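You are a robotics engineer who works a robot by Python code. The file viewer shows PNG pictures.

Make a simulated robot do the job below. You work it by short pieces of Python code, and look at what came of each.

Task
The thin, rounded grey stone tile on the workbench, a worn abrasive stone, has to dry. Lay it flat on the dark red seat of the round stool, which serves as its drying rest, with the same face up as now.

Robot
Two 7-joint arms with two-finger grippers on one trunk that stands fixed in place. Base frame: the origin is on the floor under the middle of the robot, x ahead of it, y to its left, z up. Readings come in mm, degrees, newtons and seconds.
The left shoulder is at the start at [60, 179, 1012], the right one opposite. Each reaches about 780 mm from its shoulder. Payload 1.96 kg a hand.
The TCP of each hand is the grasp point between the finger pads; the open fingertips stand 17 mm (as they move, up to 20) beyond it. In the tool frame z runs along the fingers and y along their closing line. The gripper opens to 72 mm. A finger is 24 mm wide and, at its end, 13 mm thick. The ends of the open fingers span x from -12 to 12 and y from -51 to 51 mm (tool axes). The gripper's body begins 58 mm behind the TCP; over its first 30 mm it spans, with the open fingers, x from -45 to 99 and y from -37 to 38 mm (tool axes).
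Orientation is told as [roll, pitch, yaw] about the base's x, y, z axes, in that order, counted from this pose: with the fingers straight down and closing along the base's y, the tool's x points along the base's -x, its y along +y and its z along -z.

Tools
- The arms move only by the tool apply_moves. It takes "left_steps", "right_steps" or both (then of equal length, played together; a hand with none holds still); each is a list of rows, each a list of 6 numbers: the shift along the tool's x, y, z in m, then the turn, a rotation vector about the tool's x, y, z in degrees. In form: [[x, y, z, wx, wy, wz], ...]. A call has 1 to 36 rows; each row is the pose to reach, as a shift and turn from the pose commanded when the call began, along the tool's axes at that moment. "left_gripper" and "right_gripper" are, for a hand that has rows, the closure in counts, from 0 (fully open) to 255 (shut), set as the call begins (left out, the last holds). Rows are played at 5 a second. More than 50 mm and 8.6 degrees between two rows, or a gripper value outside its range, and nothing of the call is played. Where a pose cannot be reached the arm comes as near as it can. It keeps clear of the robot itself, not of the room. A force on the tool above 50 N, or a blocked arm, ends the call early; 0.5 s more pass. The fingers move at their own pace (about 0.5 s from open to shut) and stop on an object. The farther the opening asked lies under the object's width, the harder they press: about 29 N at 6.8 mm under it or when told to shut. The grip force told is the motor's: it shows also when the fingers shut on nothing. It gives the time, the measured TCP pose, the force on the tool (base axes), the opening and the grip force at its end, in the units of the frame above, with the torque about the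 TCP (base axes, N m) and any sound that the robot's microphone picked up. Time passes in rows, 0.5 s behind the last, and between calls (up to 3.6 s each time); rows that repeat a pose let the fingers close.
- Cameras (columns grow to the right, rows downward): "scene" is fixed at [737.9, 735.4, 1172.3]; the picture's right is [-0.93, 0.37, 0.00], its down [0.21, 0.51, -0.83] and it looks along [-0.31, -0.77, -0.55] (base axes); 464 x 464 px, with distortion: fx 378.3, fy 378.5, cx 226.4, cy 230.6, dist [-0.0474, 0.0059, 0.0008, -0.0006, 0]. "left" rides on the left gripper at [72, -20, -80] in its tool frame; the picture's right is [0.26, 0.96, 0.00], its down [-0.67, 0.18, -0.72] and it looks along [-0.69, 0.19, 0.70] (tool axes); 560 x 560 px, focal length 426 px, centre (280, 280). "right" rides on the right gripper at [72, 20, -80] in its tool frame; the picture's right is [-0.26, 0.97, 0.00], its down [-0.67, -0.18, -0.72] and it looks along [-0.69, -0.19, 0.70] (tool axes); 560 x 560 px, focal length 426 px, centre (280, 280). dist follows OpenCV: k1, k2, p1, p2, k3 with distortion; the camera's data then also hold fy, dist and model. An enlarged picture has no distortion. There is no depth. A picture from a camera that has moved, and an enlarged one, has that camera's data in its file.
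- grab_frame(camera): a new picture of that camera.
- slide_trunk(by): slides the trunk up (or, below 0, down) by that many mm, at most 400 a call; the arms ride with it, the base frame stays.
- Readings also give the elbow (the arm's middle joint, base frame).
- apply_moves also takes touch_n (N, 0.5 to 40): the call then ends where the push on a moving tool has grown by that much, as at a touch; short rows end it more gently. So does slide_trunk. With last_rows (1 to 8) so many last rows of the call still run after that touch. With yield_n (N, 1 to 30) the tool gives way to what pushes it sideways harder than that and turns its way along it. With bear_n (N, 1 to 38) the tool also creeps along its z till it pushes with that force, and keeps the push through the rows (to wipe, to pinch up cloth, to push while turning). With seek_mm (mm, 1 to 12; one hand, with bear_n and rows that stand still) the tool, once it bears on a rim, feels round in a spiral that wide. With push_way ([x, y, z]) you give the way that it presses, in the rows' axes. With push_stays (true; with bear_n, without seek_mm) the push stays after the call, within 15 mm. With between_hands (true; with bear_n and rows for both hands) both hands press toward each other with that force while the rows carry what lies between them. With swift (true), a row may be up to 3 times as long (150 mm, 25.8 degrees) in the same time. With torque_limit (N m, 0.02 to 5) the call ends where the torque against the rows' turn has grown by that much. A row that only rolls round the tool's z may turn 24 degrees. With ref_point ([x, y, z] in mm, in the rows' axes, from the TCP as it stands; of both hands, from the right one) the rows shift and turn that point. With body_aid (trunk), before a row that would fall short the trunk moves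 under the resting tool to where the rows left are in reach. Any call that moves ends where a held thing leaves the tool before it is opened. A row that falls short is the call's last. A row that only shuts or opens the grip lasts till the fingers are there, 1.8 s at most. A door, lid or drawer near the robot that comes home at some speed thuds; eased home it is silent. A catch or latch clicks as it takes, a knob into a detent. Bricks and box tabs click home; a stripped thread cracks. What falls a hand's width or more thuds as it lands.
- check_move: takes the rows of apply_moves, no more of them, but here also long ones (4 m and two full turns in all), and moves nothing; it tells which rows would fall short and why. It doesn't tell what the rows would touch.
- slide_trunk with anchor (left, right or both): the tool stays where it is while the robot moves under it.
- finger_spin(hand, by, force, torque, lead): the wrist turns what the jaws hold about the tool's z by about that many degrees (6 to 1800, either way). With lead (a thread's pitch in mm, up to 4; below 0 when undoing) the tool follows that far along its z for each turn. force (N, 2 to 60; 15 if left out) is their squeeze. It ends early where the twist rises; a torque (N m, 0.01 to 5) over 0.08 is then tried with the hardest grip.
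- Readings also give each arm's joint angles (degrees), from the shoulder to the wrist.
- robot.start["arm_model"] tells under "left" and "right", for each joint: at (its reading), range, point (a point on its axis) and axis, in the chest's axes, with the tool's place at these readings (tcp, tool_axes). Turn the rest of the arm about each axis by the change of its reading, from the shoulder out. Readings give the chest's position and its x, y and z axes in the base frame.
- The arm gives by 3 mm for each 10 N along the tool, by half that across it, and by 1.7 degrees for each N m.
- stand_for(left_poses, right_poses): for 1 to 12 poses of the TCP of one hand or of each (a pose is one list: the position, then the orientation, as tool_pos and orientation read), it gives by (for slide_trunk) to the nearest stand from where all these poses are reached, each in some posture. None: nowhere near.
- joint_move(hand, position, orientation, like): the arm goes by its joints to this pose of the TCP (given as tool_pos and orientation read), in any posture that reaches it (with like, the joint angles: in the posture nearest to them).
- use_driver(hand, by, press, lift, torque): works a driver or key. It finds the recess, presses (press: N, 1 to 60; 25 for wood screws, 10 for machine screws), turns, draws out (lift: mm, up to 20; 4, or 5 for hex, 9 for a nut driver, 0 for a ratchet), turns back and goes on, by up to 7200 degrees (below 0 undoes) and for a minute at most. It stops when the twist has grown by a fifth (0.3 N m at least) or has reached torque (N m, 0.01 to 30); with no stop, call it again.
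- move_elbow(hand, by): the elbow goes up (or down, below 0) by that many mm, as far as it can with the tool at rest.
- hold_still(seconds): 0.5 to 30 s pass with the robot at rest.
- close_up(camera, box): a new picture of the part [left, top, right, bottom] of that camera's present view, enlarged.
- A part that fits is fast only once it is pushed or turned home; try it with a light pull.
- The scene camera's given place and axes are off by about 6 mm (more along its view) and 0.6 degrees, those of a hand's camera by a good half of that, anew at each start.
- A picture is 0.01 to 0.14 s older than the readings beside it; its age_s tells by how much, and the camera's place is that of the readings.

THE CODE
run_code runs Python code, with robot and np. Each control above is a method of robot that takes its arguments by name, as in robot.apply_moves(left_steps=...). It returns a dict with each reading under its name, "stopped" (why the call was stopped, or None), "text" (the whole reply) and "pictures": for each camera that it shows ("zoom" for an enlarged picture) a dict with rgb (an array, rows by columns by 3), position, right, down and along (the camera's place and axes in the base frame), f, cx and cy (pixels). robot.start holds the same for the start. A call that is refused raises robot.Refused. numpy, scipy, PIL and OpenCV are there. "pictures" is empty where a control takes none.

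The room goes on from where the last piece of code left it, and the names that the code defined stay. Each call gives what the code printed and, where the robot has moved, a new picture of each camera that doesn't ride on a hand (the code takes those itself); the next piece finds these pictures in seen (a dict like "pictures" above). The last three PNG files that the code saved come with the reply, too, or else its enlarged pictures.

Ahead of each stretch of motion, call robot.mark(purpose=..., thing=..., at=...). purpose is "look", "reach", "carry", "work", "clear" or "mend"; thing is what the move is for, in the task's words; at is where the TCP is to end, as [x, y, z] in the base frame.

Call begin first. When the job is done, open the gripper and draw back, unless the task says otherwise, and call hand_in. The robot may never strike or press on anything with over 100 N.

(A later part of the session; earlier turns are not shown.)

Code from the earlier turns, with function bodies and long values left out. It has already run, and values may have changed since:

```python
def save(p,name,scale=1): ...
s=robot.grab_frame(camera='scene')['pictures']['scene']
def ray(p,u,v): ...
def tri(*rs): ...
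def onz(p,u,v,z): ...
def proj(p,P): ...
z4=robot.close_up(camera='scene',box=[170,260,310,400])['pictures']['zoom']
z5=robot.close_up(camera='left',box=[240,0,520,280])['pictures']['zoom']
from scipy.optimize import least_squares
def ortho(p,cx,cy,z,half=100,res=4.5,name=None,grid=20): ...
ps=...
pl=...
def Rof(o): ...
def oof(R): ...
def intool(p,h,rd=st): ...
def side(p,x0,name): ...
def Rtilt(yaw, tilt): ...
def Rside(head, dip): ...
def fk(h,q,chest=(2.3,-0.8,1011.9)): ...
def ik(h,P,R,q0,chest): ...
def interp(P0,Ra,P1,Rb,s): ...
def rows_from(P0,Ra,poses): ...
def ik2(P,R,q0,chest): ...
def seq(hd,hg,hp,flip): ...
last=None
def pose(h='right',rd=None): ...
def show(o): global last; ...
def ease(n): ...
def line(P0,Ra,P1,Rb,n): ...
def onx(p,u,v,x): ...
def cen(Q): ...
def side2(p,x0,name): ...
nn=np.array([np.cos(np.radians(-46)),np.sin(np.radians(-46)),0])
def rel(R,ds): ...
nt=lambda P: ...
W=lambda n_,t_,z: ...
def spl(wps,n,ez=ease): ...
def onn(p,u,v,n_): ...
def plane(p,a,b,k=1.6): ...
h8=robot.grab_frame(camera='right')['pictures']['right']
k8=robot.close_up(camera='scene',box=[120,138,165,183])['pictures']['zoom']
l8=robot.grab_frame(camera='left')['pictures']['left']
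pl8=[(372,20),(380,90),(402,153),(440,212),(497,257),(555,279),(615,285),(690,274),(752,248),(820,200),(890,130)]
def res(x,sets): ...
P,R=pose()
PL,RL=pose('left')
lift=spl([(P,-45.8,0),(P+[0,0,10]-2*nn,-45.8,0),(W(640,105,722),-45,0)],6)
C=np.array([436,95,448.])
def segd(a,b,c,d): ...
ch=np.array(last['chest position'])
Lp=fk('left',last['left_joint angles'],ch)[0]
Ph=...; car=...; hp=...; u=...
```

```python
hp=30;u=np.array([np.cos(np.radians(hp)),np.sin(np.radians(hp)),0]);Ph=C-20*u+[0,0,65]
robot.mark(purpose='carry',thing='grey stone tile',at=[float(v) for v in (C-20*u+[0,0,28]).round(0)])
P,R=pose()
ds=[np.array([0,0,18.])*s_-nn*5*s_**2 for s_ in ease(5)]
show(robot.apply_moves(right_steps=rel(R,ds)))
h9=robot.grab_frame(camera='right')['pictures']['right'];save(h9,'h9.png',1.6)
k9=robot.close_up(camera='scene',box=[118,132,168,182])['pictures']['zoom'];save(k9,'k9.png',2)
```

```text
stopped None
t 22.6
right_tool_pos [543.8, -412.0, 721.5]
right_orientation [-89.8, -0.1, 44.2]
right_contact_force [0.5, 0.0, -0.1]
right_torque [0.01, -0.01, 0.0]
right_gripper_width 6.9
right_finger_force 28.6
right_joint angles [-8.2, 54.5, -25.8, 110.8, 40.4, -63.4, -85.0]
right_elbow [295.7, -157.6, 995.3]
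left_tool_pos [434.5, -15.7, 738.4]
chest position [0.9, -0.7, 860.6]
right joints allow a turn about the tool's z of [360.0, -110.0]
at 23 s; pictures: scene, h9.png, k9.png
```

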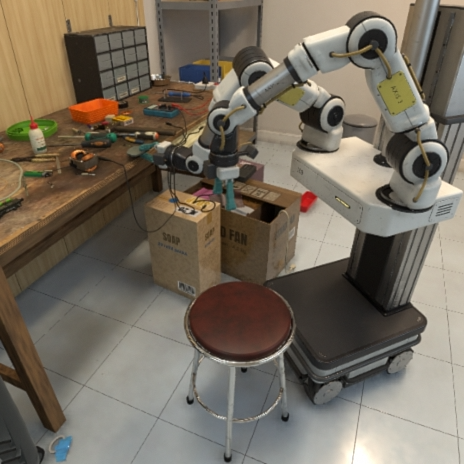

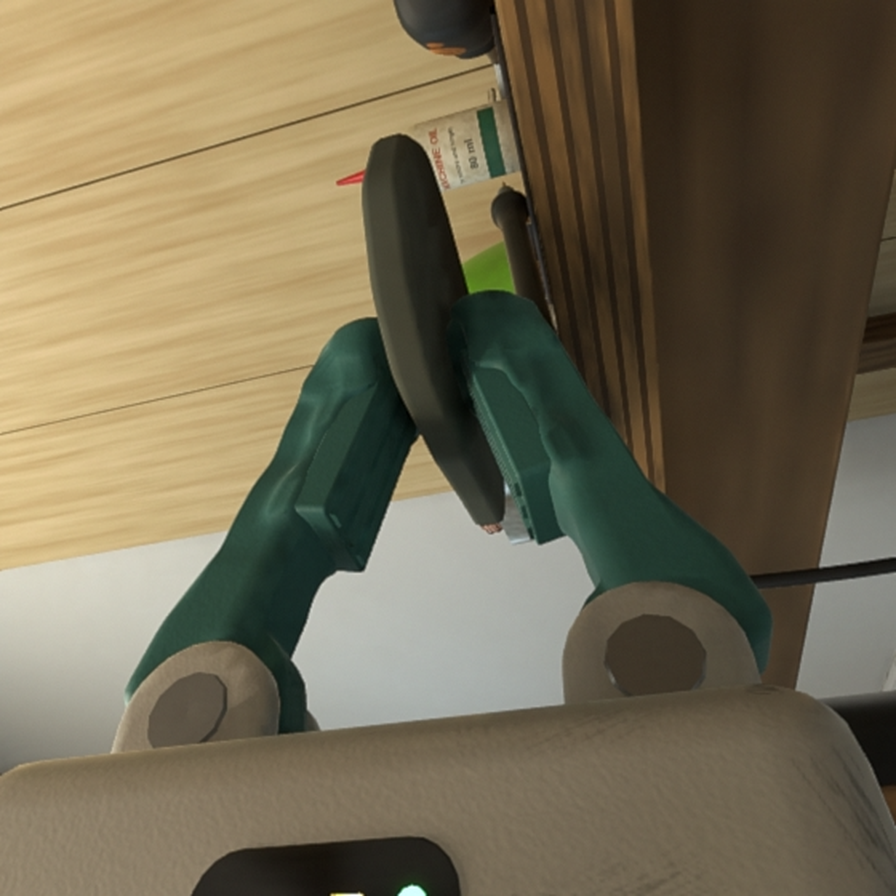

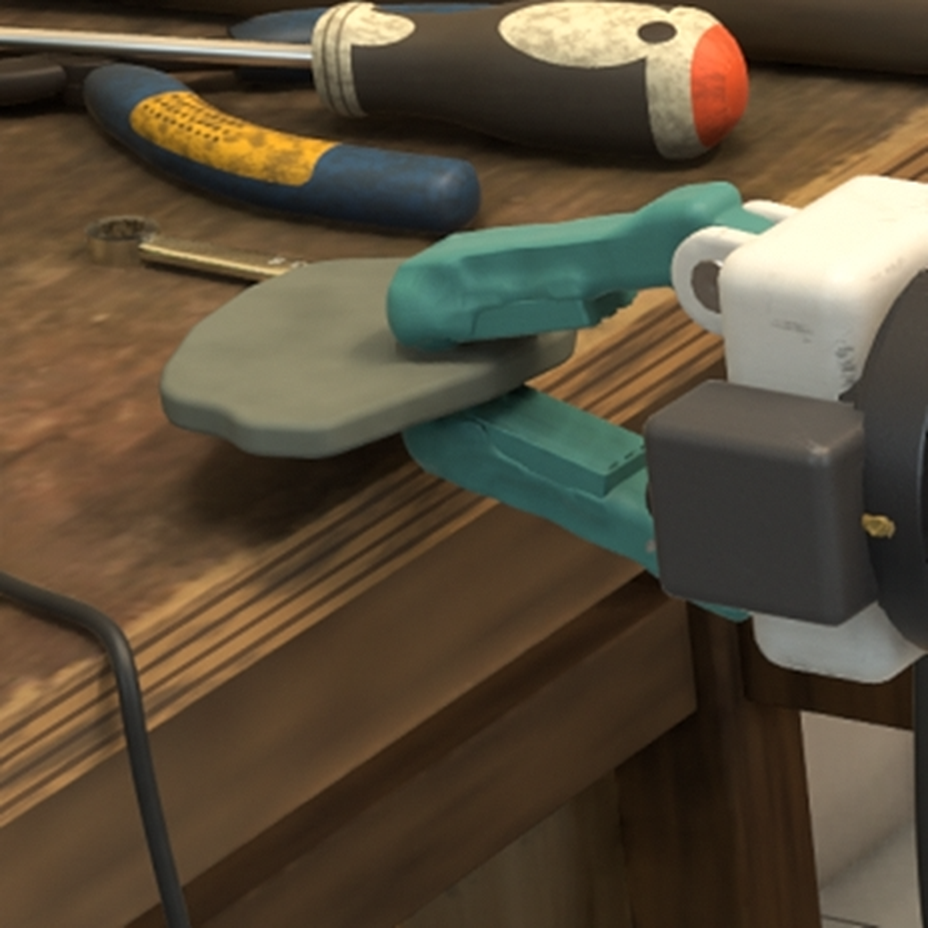

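```python
P,R=pose();PL,RL=pose('left')
Ph=C-27*u+[0,0,65]
car=spl([(P,-45.8,0.2),(W(615,135,722),-39,1),(np.array([490,-215,678]),-16,7),(np.array([462,-55,585]),12,18),(Ph,hp,26)],28)
lp=line(PL,RL,[410,240,780],Rof([0,0,25]),17);lp=lp+[lp[-1]]*(28-17)
print(proj(s,np.array([[410,240,760.],C])))
rr=rows_from(P,R,car);lr=rows_from(PL,RL,lp)
print(np.linalg.norm(np.diff(np.array(rr)[:,:3],axis=0),axis=1).max())
c=robot.check_move(right_steps=rr,left_steps=lr);print(c['text'])
if 'every row' in c['text']:
    show(robot.apply_moves(right_steps=rr,left_steps=lr));cmd=car[-1]
    h10=robot.grab_frame(camera='right')['pictures']['right'];save(h10,'h10.png',1.6)
    k10=robot.close_up(camera='scene',box=[175,235,315,375])['pictures']['zoom'];save(k10,'k10.png',2)
```

```text
[[289.89686677 242.59068792]
 [242.3084789  312.2636212 ]]
0.02951680794649701
every row is in reach
stopped None
t 29.2
right_tool_pos [412.1, 81.3, 510.5]
right_orientation [-64.1, 0.2, 119.8]
right_contact_force [0.4, -0.4, -1.0]
right_torque [-0.03, 0.0, 0.02]
right_gripper_width 6.9
right_finger_force 28.3
right_joint angles [-44.4, 72.9, -3.1, 113.2, 11.8, -69.5, -85.7]
right_elbow [254.5, 6.9, 906.8]
left_tool_pos [409.4, 240.1, 780.2]
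chest position [1.0, 0.3, 862.6]
left joints allow a turn about the tool's z of [190.0, -160.0]
right joints allow a turn about the tool's z of [250.0, -80.0]
at 29 s; pictures: scene, h10.png, k10.png
```

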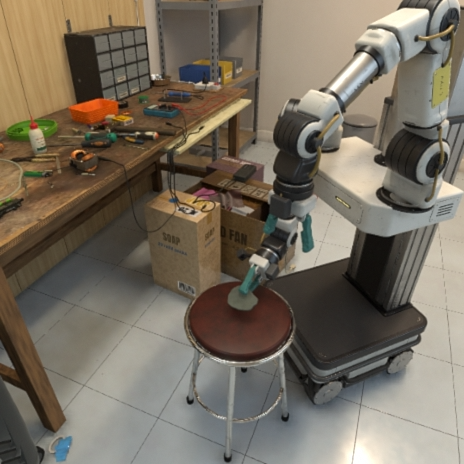

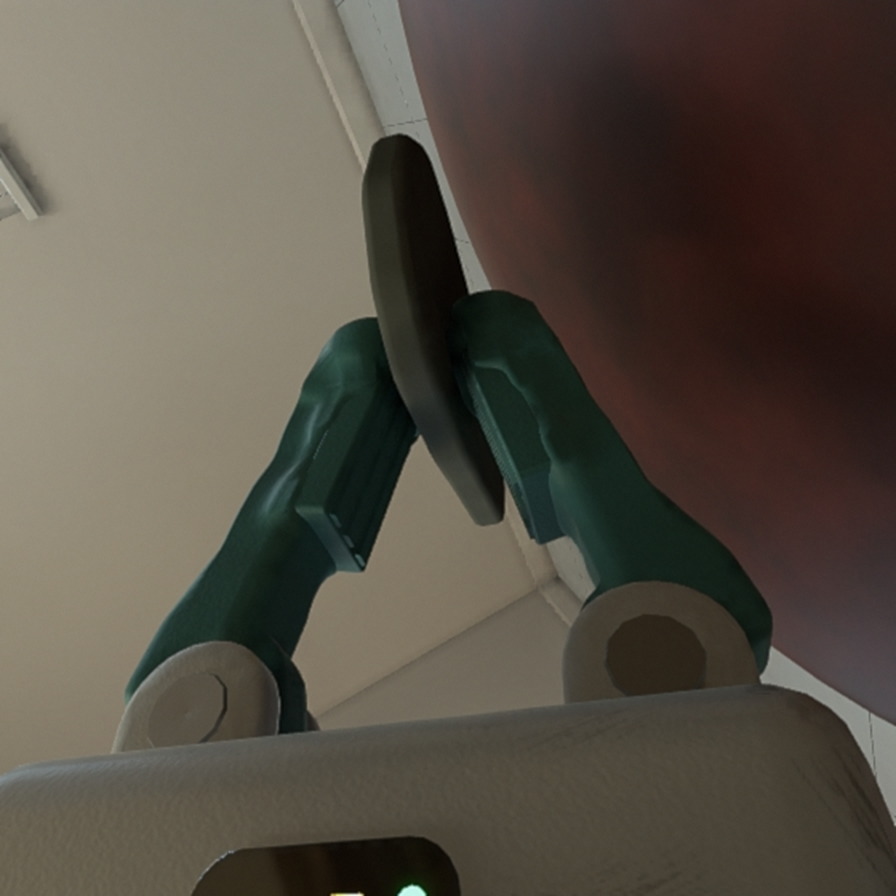

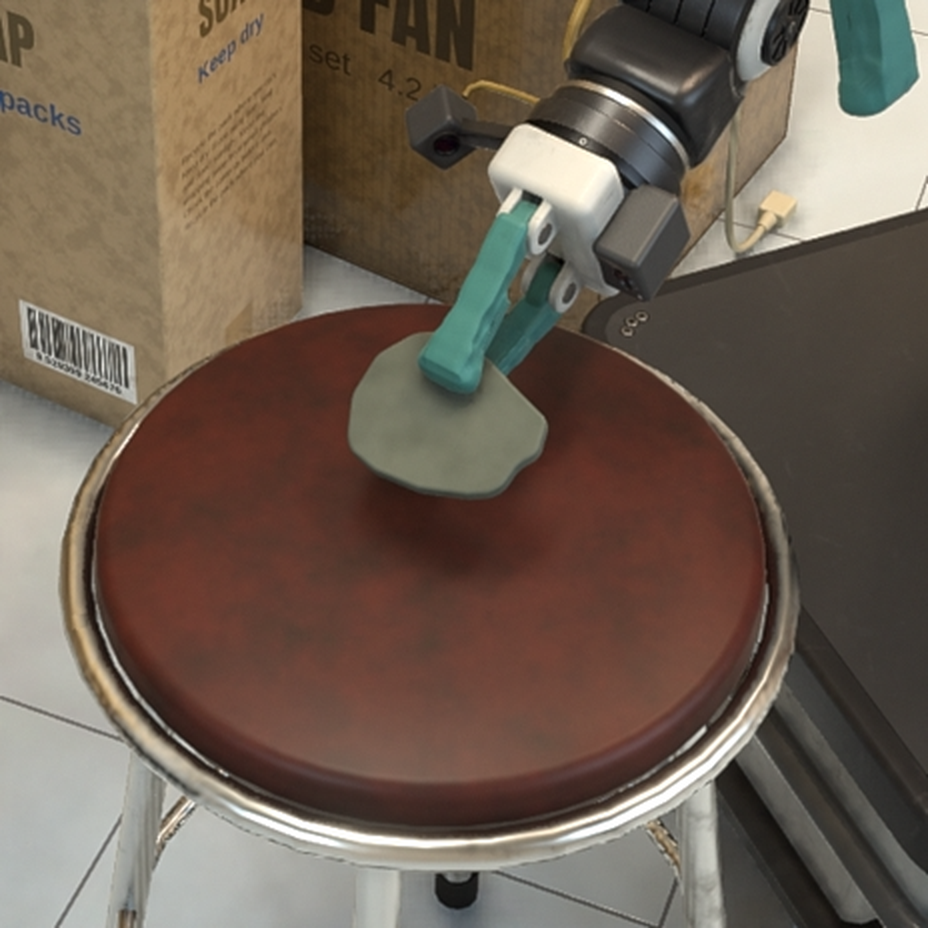

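```python
sil=[(399,0),(415,70),(435,145),(465,225),(492,288),(772,648),(830,688),(895,726)]
for z in (435,440,445,450,455):
    print(z,[round(float(np.hypot(*(onz(h10,a/1.6,b/1.6,z)[:2]-[434,95])))) for a,b in sil])
P,R=pose()
zs=[4,9,14,19,23]+list(np.arange(25,50,1.5))
ds=[np.array([0,0,-z])+u*8*min(1,z/19) for z in zs]
show(robot.apply_moves(right_steps=rel(cmd[1],ds),touch_n=2))
h11=robot.grab_frame(camera='right')['pictures']['right'];save(h11,'h11.png',1.6)
k11=robot.close_up(camera='scene',box=[200,255,290,345])['pictures']['zoom'];save(k11,'k11.png',2)
```

```text
435 [163, 165, 169, 169, 170, 156, 152, 148]
440 [150, 151, 154, 153, 154, 145, 142, 139]
445 [136, 137, 139, 138, 138, 134, 132, 131]
450 [123, 122, 124, 122, 122, 124, 123, 123]
455 [110, 109, 109, 106, 106, 114, 115, 116]
stopped stopped in row 11 (right hand): the force on the tool changed by as much as was asked; the commanded pose now lies on the row's line, as far along as the tool got
t 31.9
right_tool_pos [420.0, 85.8, 479.9]
right_orientation [-64.1, 0.2, 119.8]
right_contact_force [-0.4, 0.3, -1.2]
right_torque [0.03, 0.02, -0.01]
right_gripper_width 6.9
right_finger_force 28.7
right_joint angles [-44.1, 79.3, -3.2, 106.0, 11.8, -68.6, -85.6]
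right_elbow [258.2, 6.6, 878.7]
left_tool_pos [409.5, 240.1, 780.2]
chest position [1.1, 0.4, 862.6]
right joints allow a turn about the tool's z of [220.0, -80.0]
stopped in row 11 (right hand) the force on the tool changed by as much as was asked; the commanded pose now lies on the row's line, as far along as the tool got
at 32 s; pictures: scene, h11.png, k11.png
```

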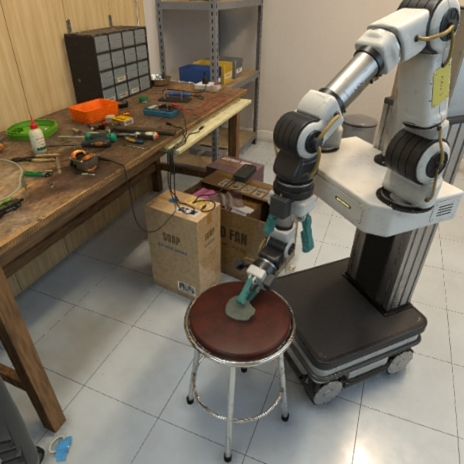

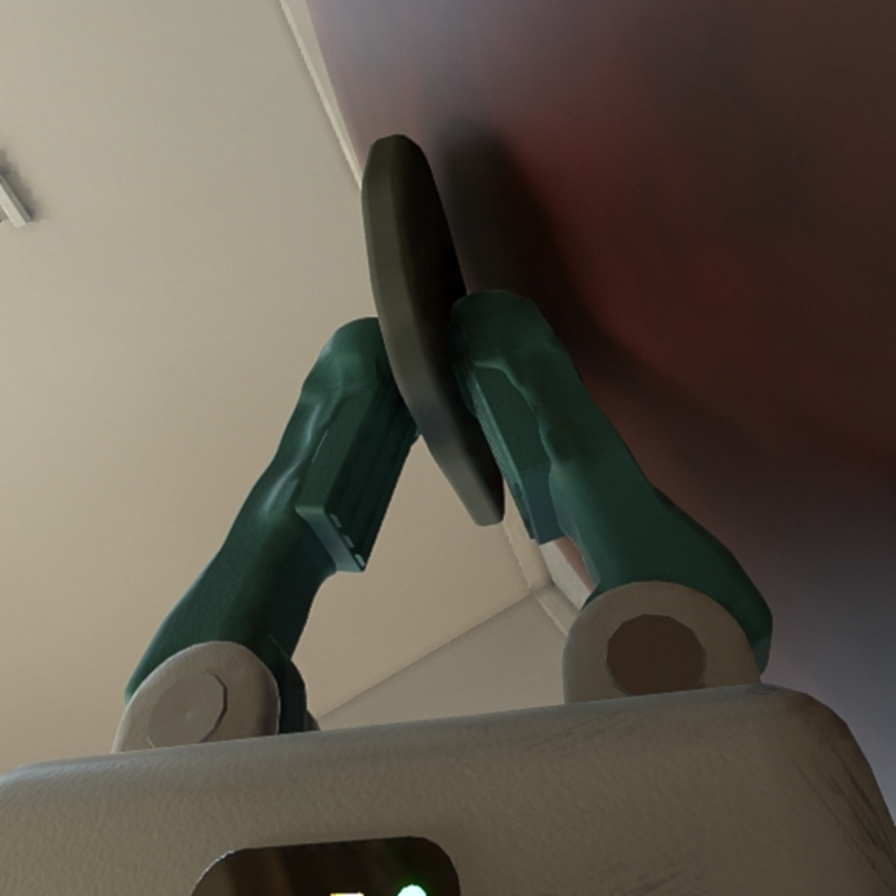

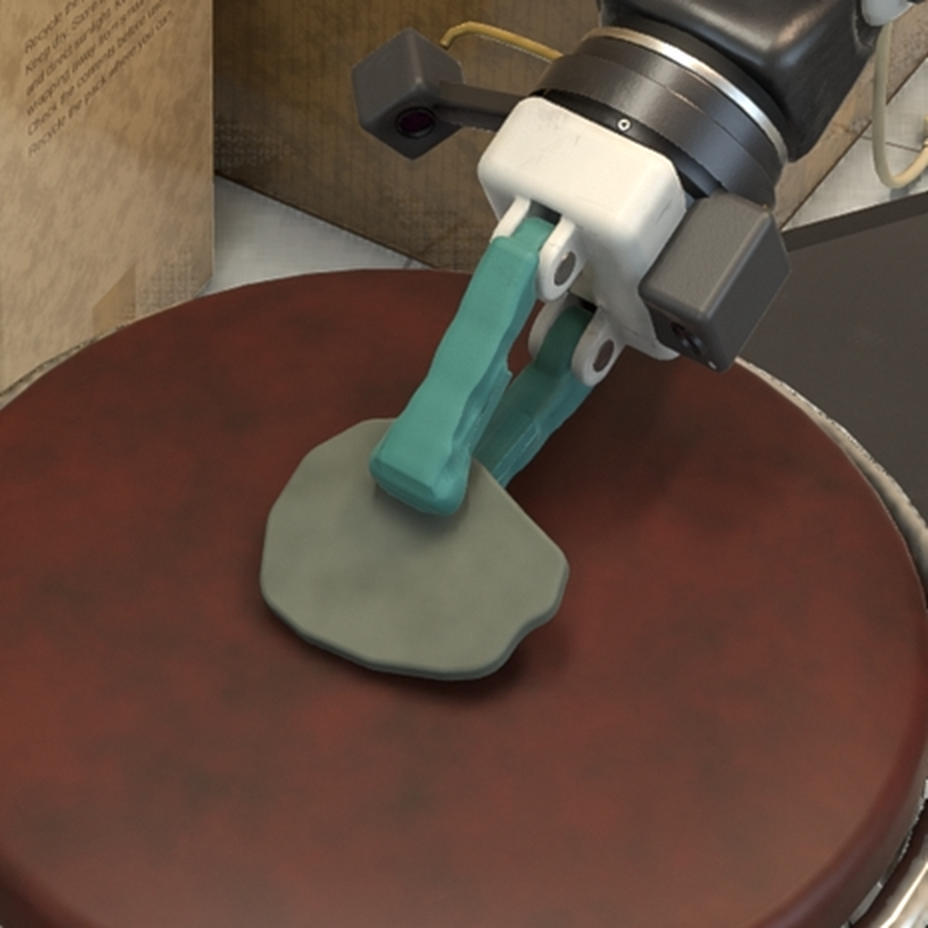

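```python
P,R=pose()
robot.mark(purpose='clear',thing='grey stone tile',at=[float(v) for v in (P-26*u).round(0)])
show(robot.apply_moves(right_steps=[[0,0,0,0,0,0]],right_gripper=193))
h12=robot.grab_frame(camera='right')['pictures']['right'];save(h12,'h12.png',1.4)
Rc=Rside(hp,26)
dips=np.r_[26+22*ease(10),[48]*7];back=26*ease(17)**1.3
path=[(P-b_*u,Rside(hp,d_)) for b_,d_ in zip(back,dips)]
rr=rows_from(P,Rc,path);c=robot.check_move(right_steps=rr);print(c['text'])
if 'every row' in c['text'] and last['stopped'] is None and abs(last['right_contact_force'][2])<4:
    show(robot.apply_moves(right_steps=rr));cmd=path[-1]
h13=robot.grab_frame(camera='right')['pictures']['right'];save(h13,'h13.png',1.4)
k13=robot.close_up(camera='scene',box=[200,255,290,345])['pictures']['zoom'];save(k13,'k13.png',2)
```

```text
stopped None
t 32.8
right_tool_pos [419.8, 86.1, 479.8]
right_orientation [-64.0, 0.3, 119.8]
right_contact_force [-0.6, -0.1, -0.6]
right_torque [0.03, 0.0, 0.02]
right_gripper_width 17.0
right_finger_force 0.1
right_joint angles [-44.1, 79.3, -3.2, 106.0, 11.8, -68.5, -85.7]
right_elbow [256.9, 11.0, 876.0]
left_tool_pos [409.5, 240.2, 780.1]
chest position [1.1, 0.4, 862.6]
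left_mean force [-0.11, -0.09, -0.01]
right_mean force [-0.47, -0.11, 0.12]
right joints allow a turn about the tool's z of [220.0, -80.0]
every row is in reach
stopped None
t 36.3
right_tool_pos [397.3, 71.2, 480.4]
right_orientation [-41.7, 0.4, 119.9]
right_contact_force [-0.3, 0.3, -0.1]
right_torque [-0.02, 0.0, 0.0]
right_gripper_width 17.0
right_finger_force 0.1
right_joint angles [-43.0, 67.1, -3.0, 113.1, 9.2, -41.5, -86.3]
right_elbow [252.8, -2.4, 938.4]
left_tool_pos [409.5, 240.1, 780.2]
chest position [1.0, 0.4, 862.6]
right joints allow a turn about the tool's z of [240.0, -90.0]
at 36 s; pictures: scene, h12.png, h13.png, k13.png
```

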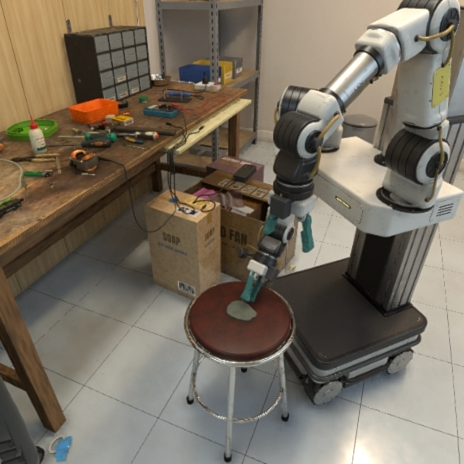

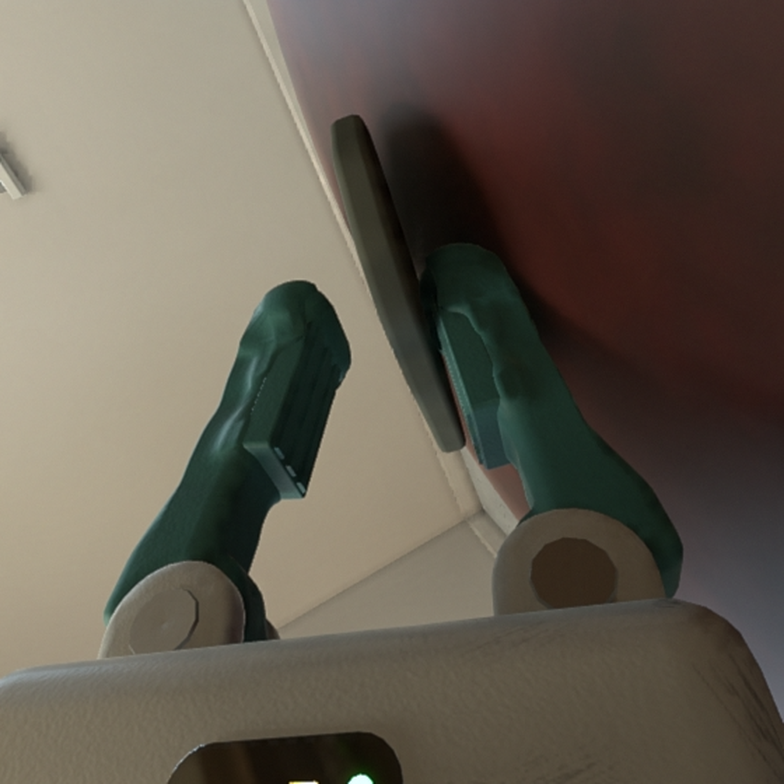

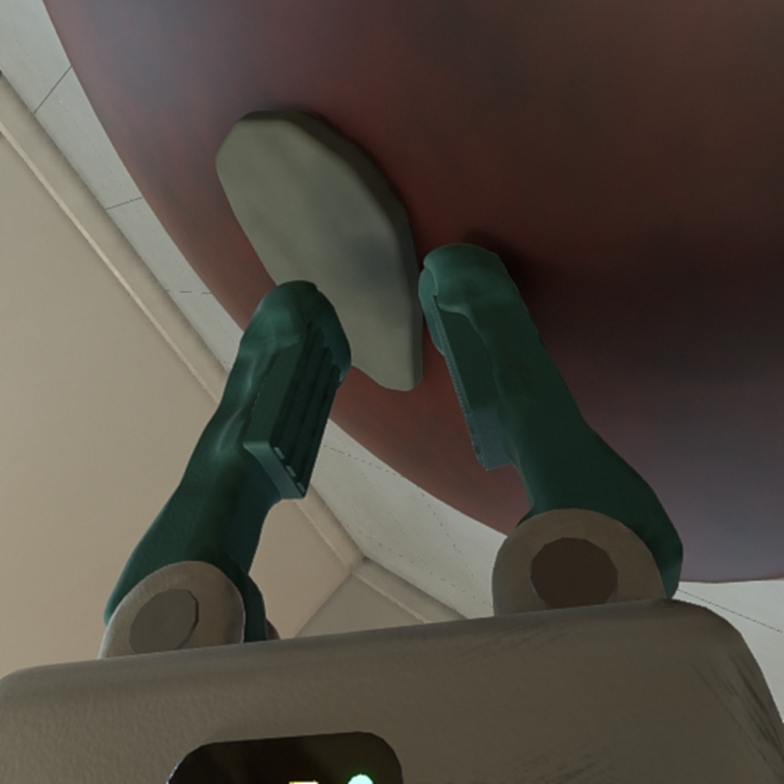

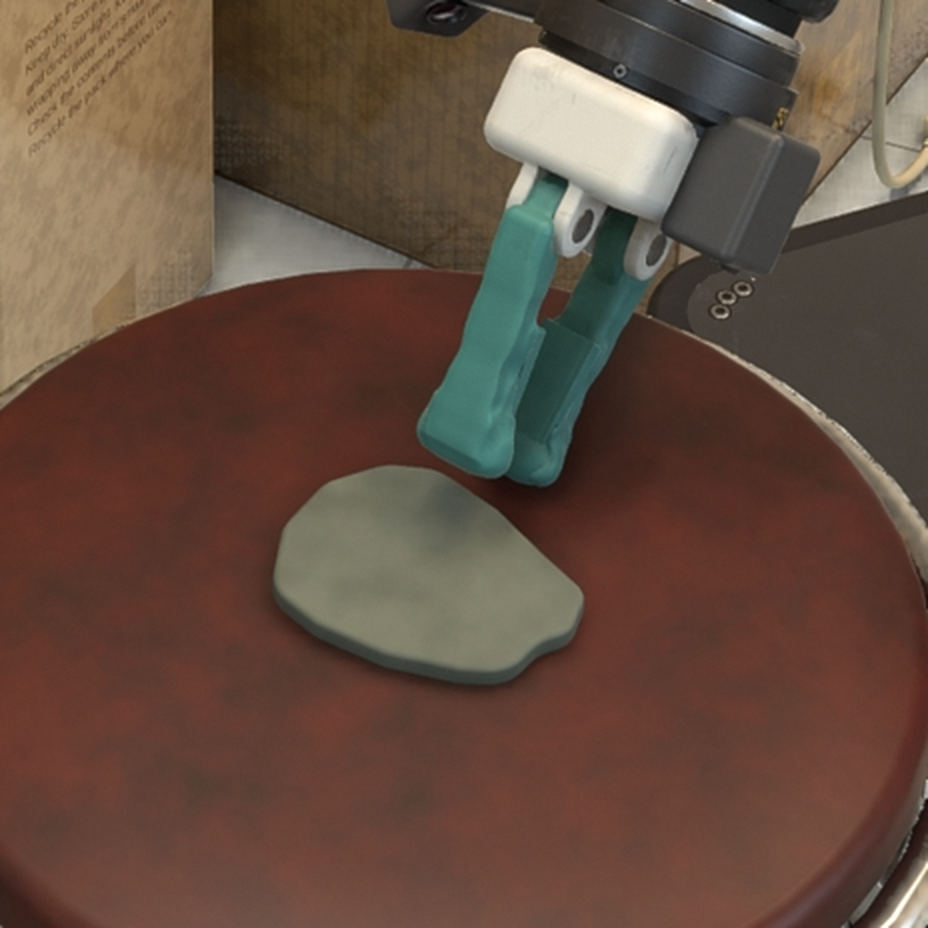

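```python
Pe=np.array([400,40,620.])
robot.mark(purpose='clear',thing='grey stone tile',at=[float(v) for v in Pe])
path=spl([(cmd[0],hp,48),(Pe,hp-5,66)],11)
c=robot.check_move(right_steps=rows_from(*cmd,path));print(c['text'])
if 'every row' in c['text']:
    show(robot.apply_moves(right_steps=rows_from(*cmd,path[:4])))
    show(robot.apply_moves(right_steps=rows_from(*path[3],path[4:]),right_gripper=0))
f1=robot.close_up(camera='scene',box=[170,260,310,400])['pictures']['zoom'];save(f1,'f1.png',2)
f2=robot.close_up(camera='scene',box=[0,60,260,320])['pictures']['zoom'];save(f2,'f2.png',2)
f3=robot.close_up(camera='scene',box=[70,115,150,195])['pictures']['zoom'];save(f3,'f3.png',2)
```

```text
every row is in reach
stopped None
t 37.6
right_tool_pos [397.4, 62.9, 524.1]
right_orientation [-36.5, -0.1, 118.7]
right_contact_force [0.4, -0.1, 0.1]
right_torque [0.0, -0.01, 0.0]
right_gripper_width 17.0
right_finger_force 0.1
right_joint angles [-41.9, 55.8, -3.6, 119.5, 8.0, -31.5, -86.0]
right_elbow [239.8, -16.2, 985.6]
left_tool_pos [409.5, 240.1, 780.1]
chest position [1.0, 0.3, 862.6]
right joints allow a turn about the tool's z of [290.0, -120.0]
stopped None
t 39.2
right_tool_pos [399.9, 39.0, 622.6]
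right_orientation [-23.9, 0.1, 115.2]
right_contact_force [0.3, 0.3, -0.5]
right_torque [0.03, -0.01, 0.0]
right_gripper_width 71.4
right_finger_force 0.0
right_joint angles [-42.1, 33.0, -8.1, 124.5, 7.9, -0.8, -87.0]
right_elbow [193.2, -64.7, 1069.4]
left_tool_pos [409.5, 240.0, 780.2]
chest position [1.0, 0.2, 862.6]
right joints allow a turn about the tool's z of [360.0, -180.0]
at 39 s; pictures: scene, f1.png, f2.png, f3.png
```

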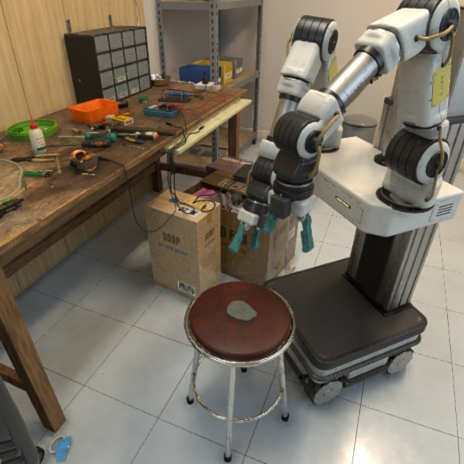

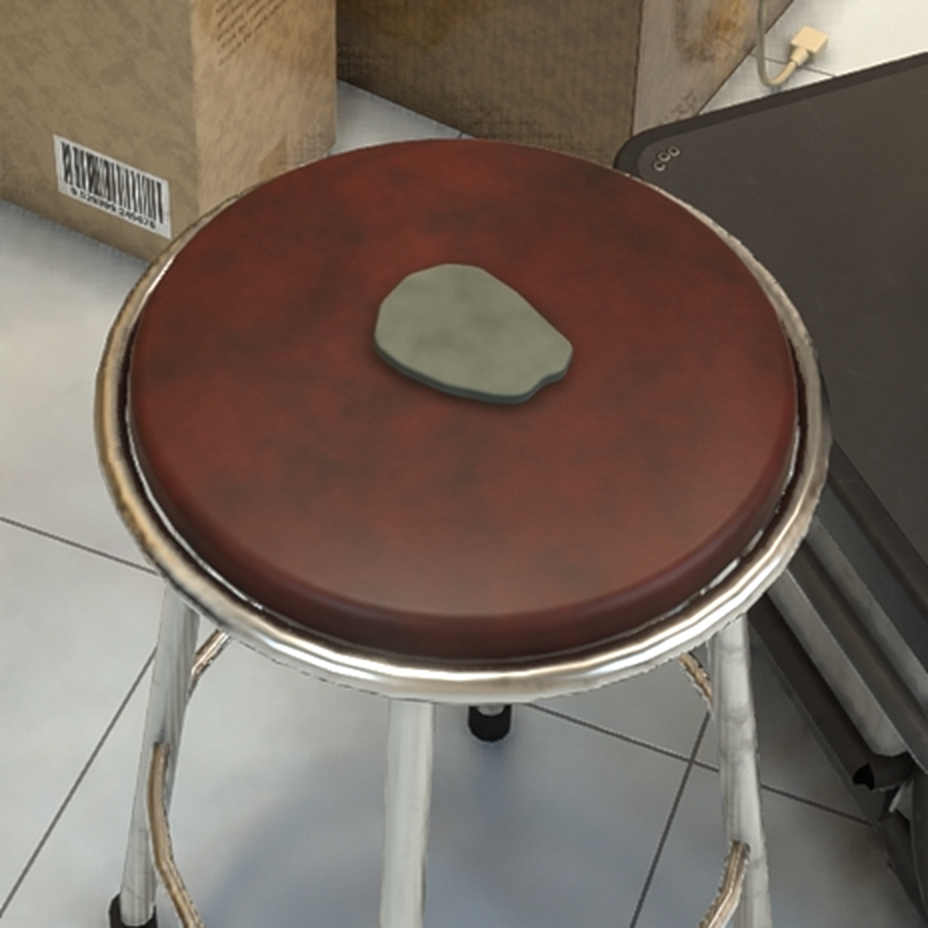

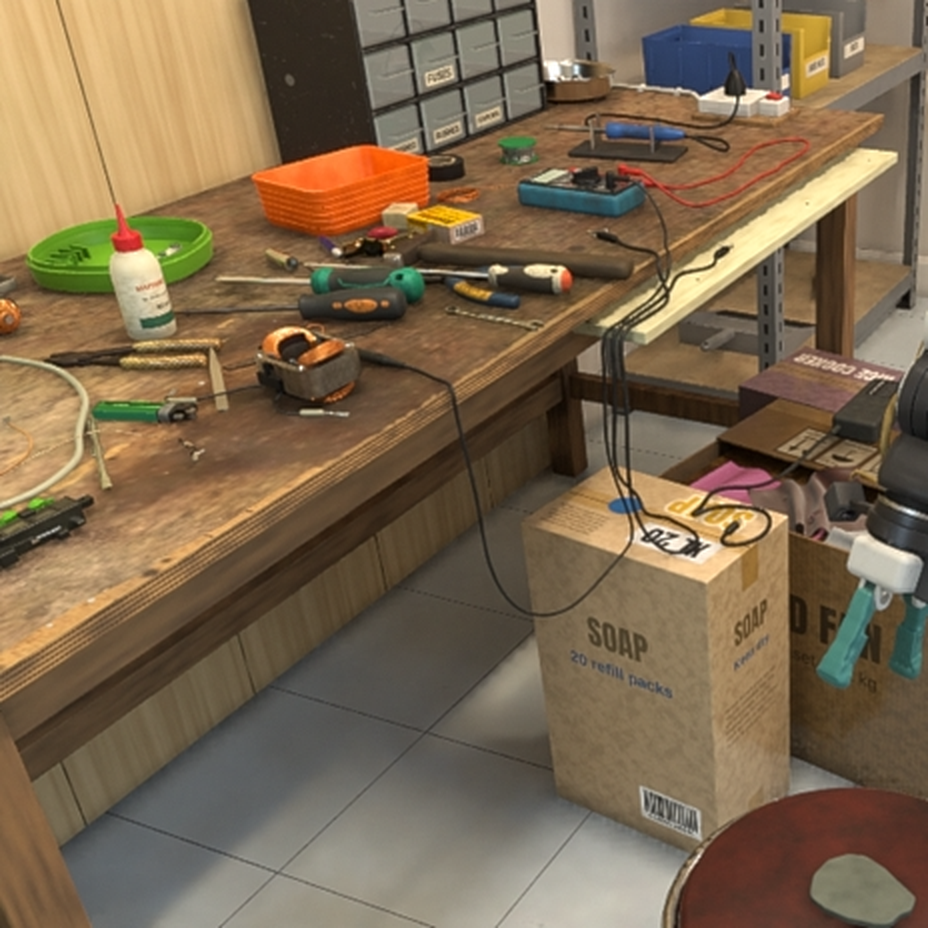

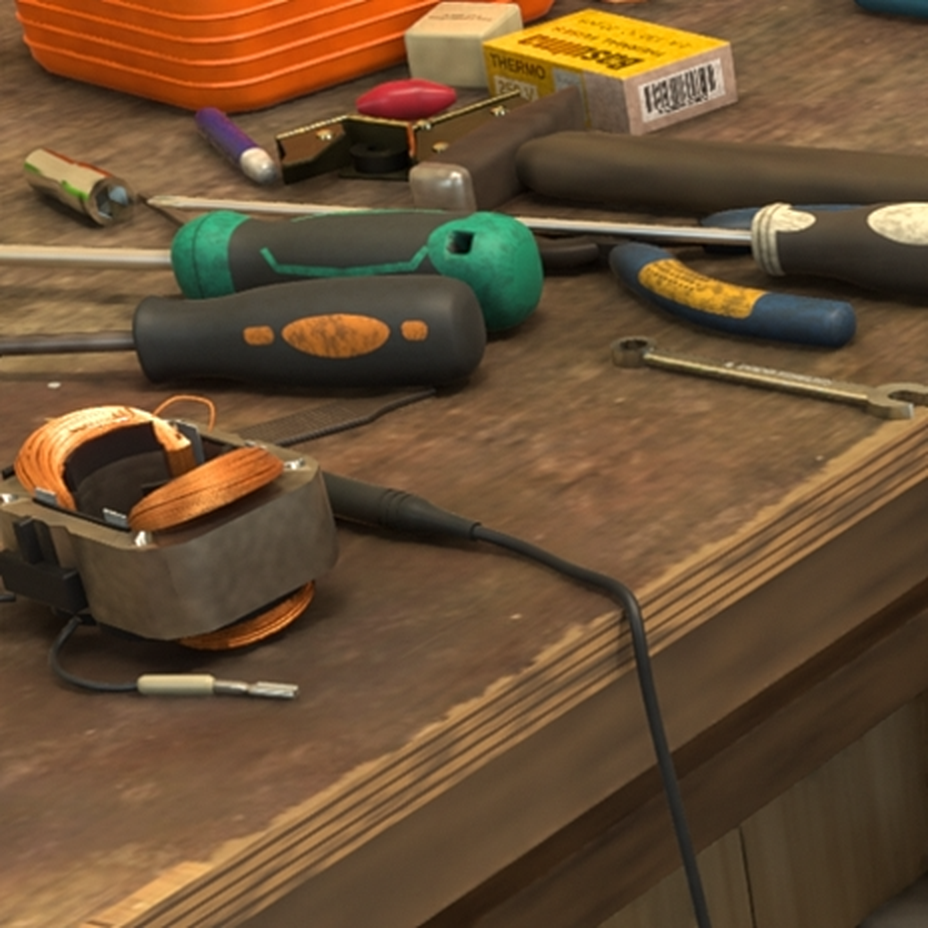

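Request:
hand_in()

```text
Handed in.
```

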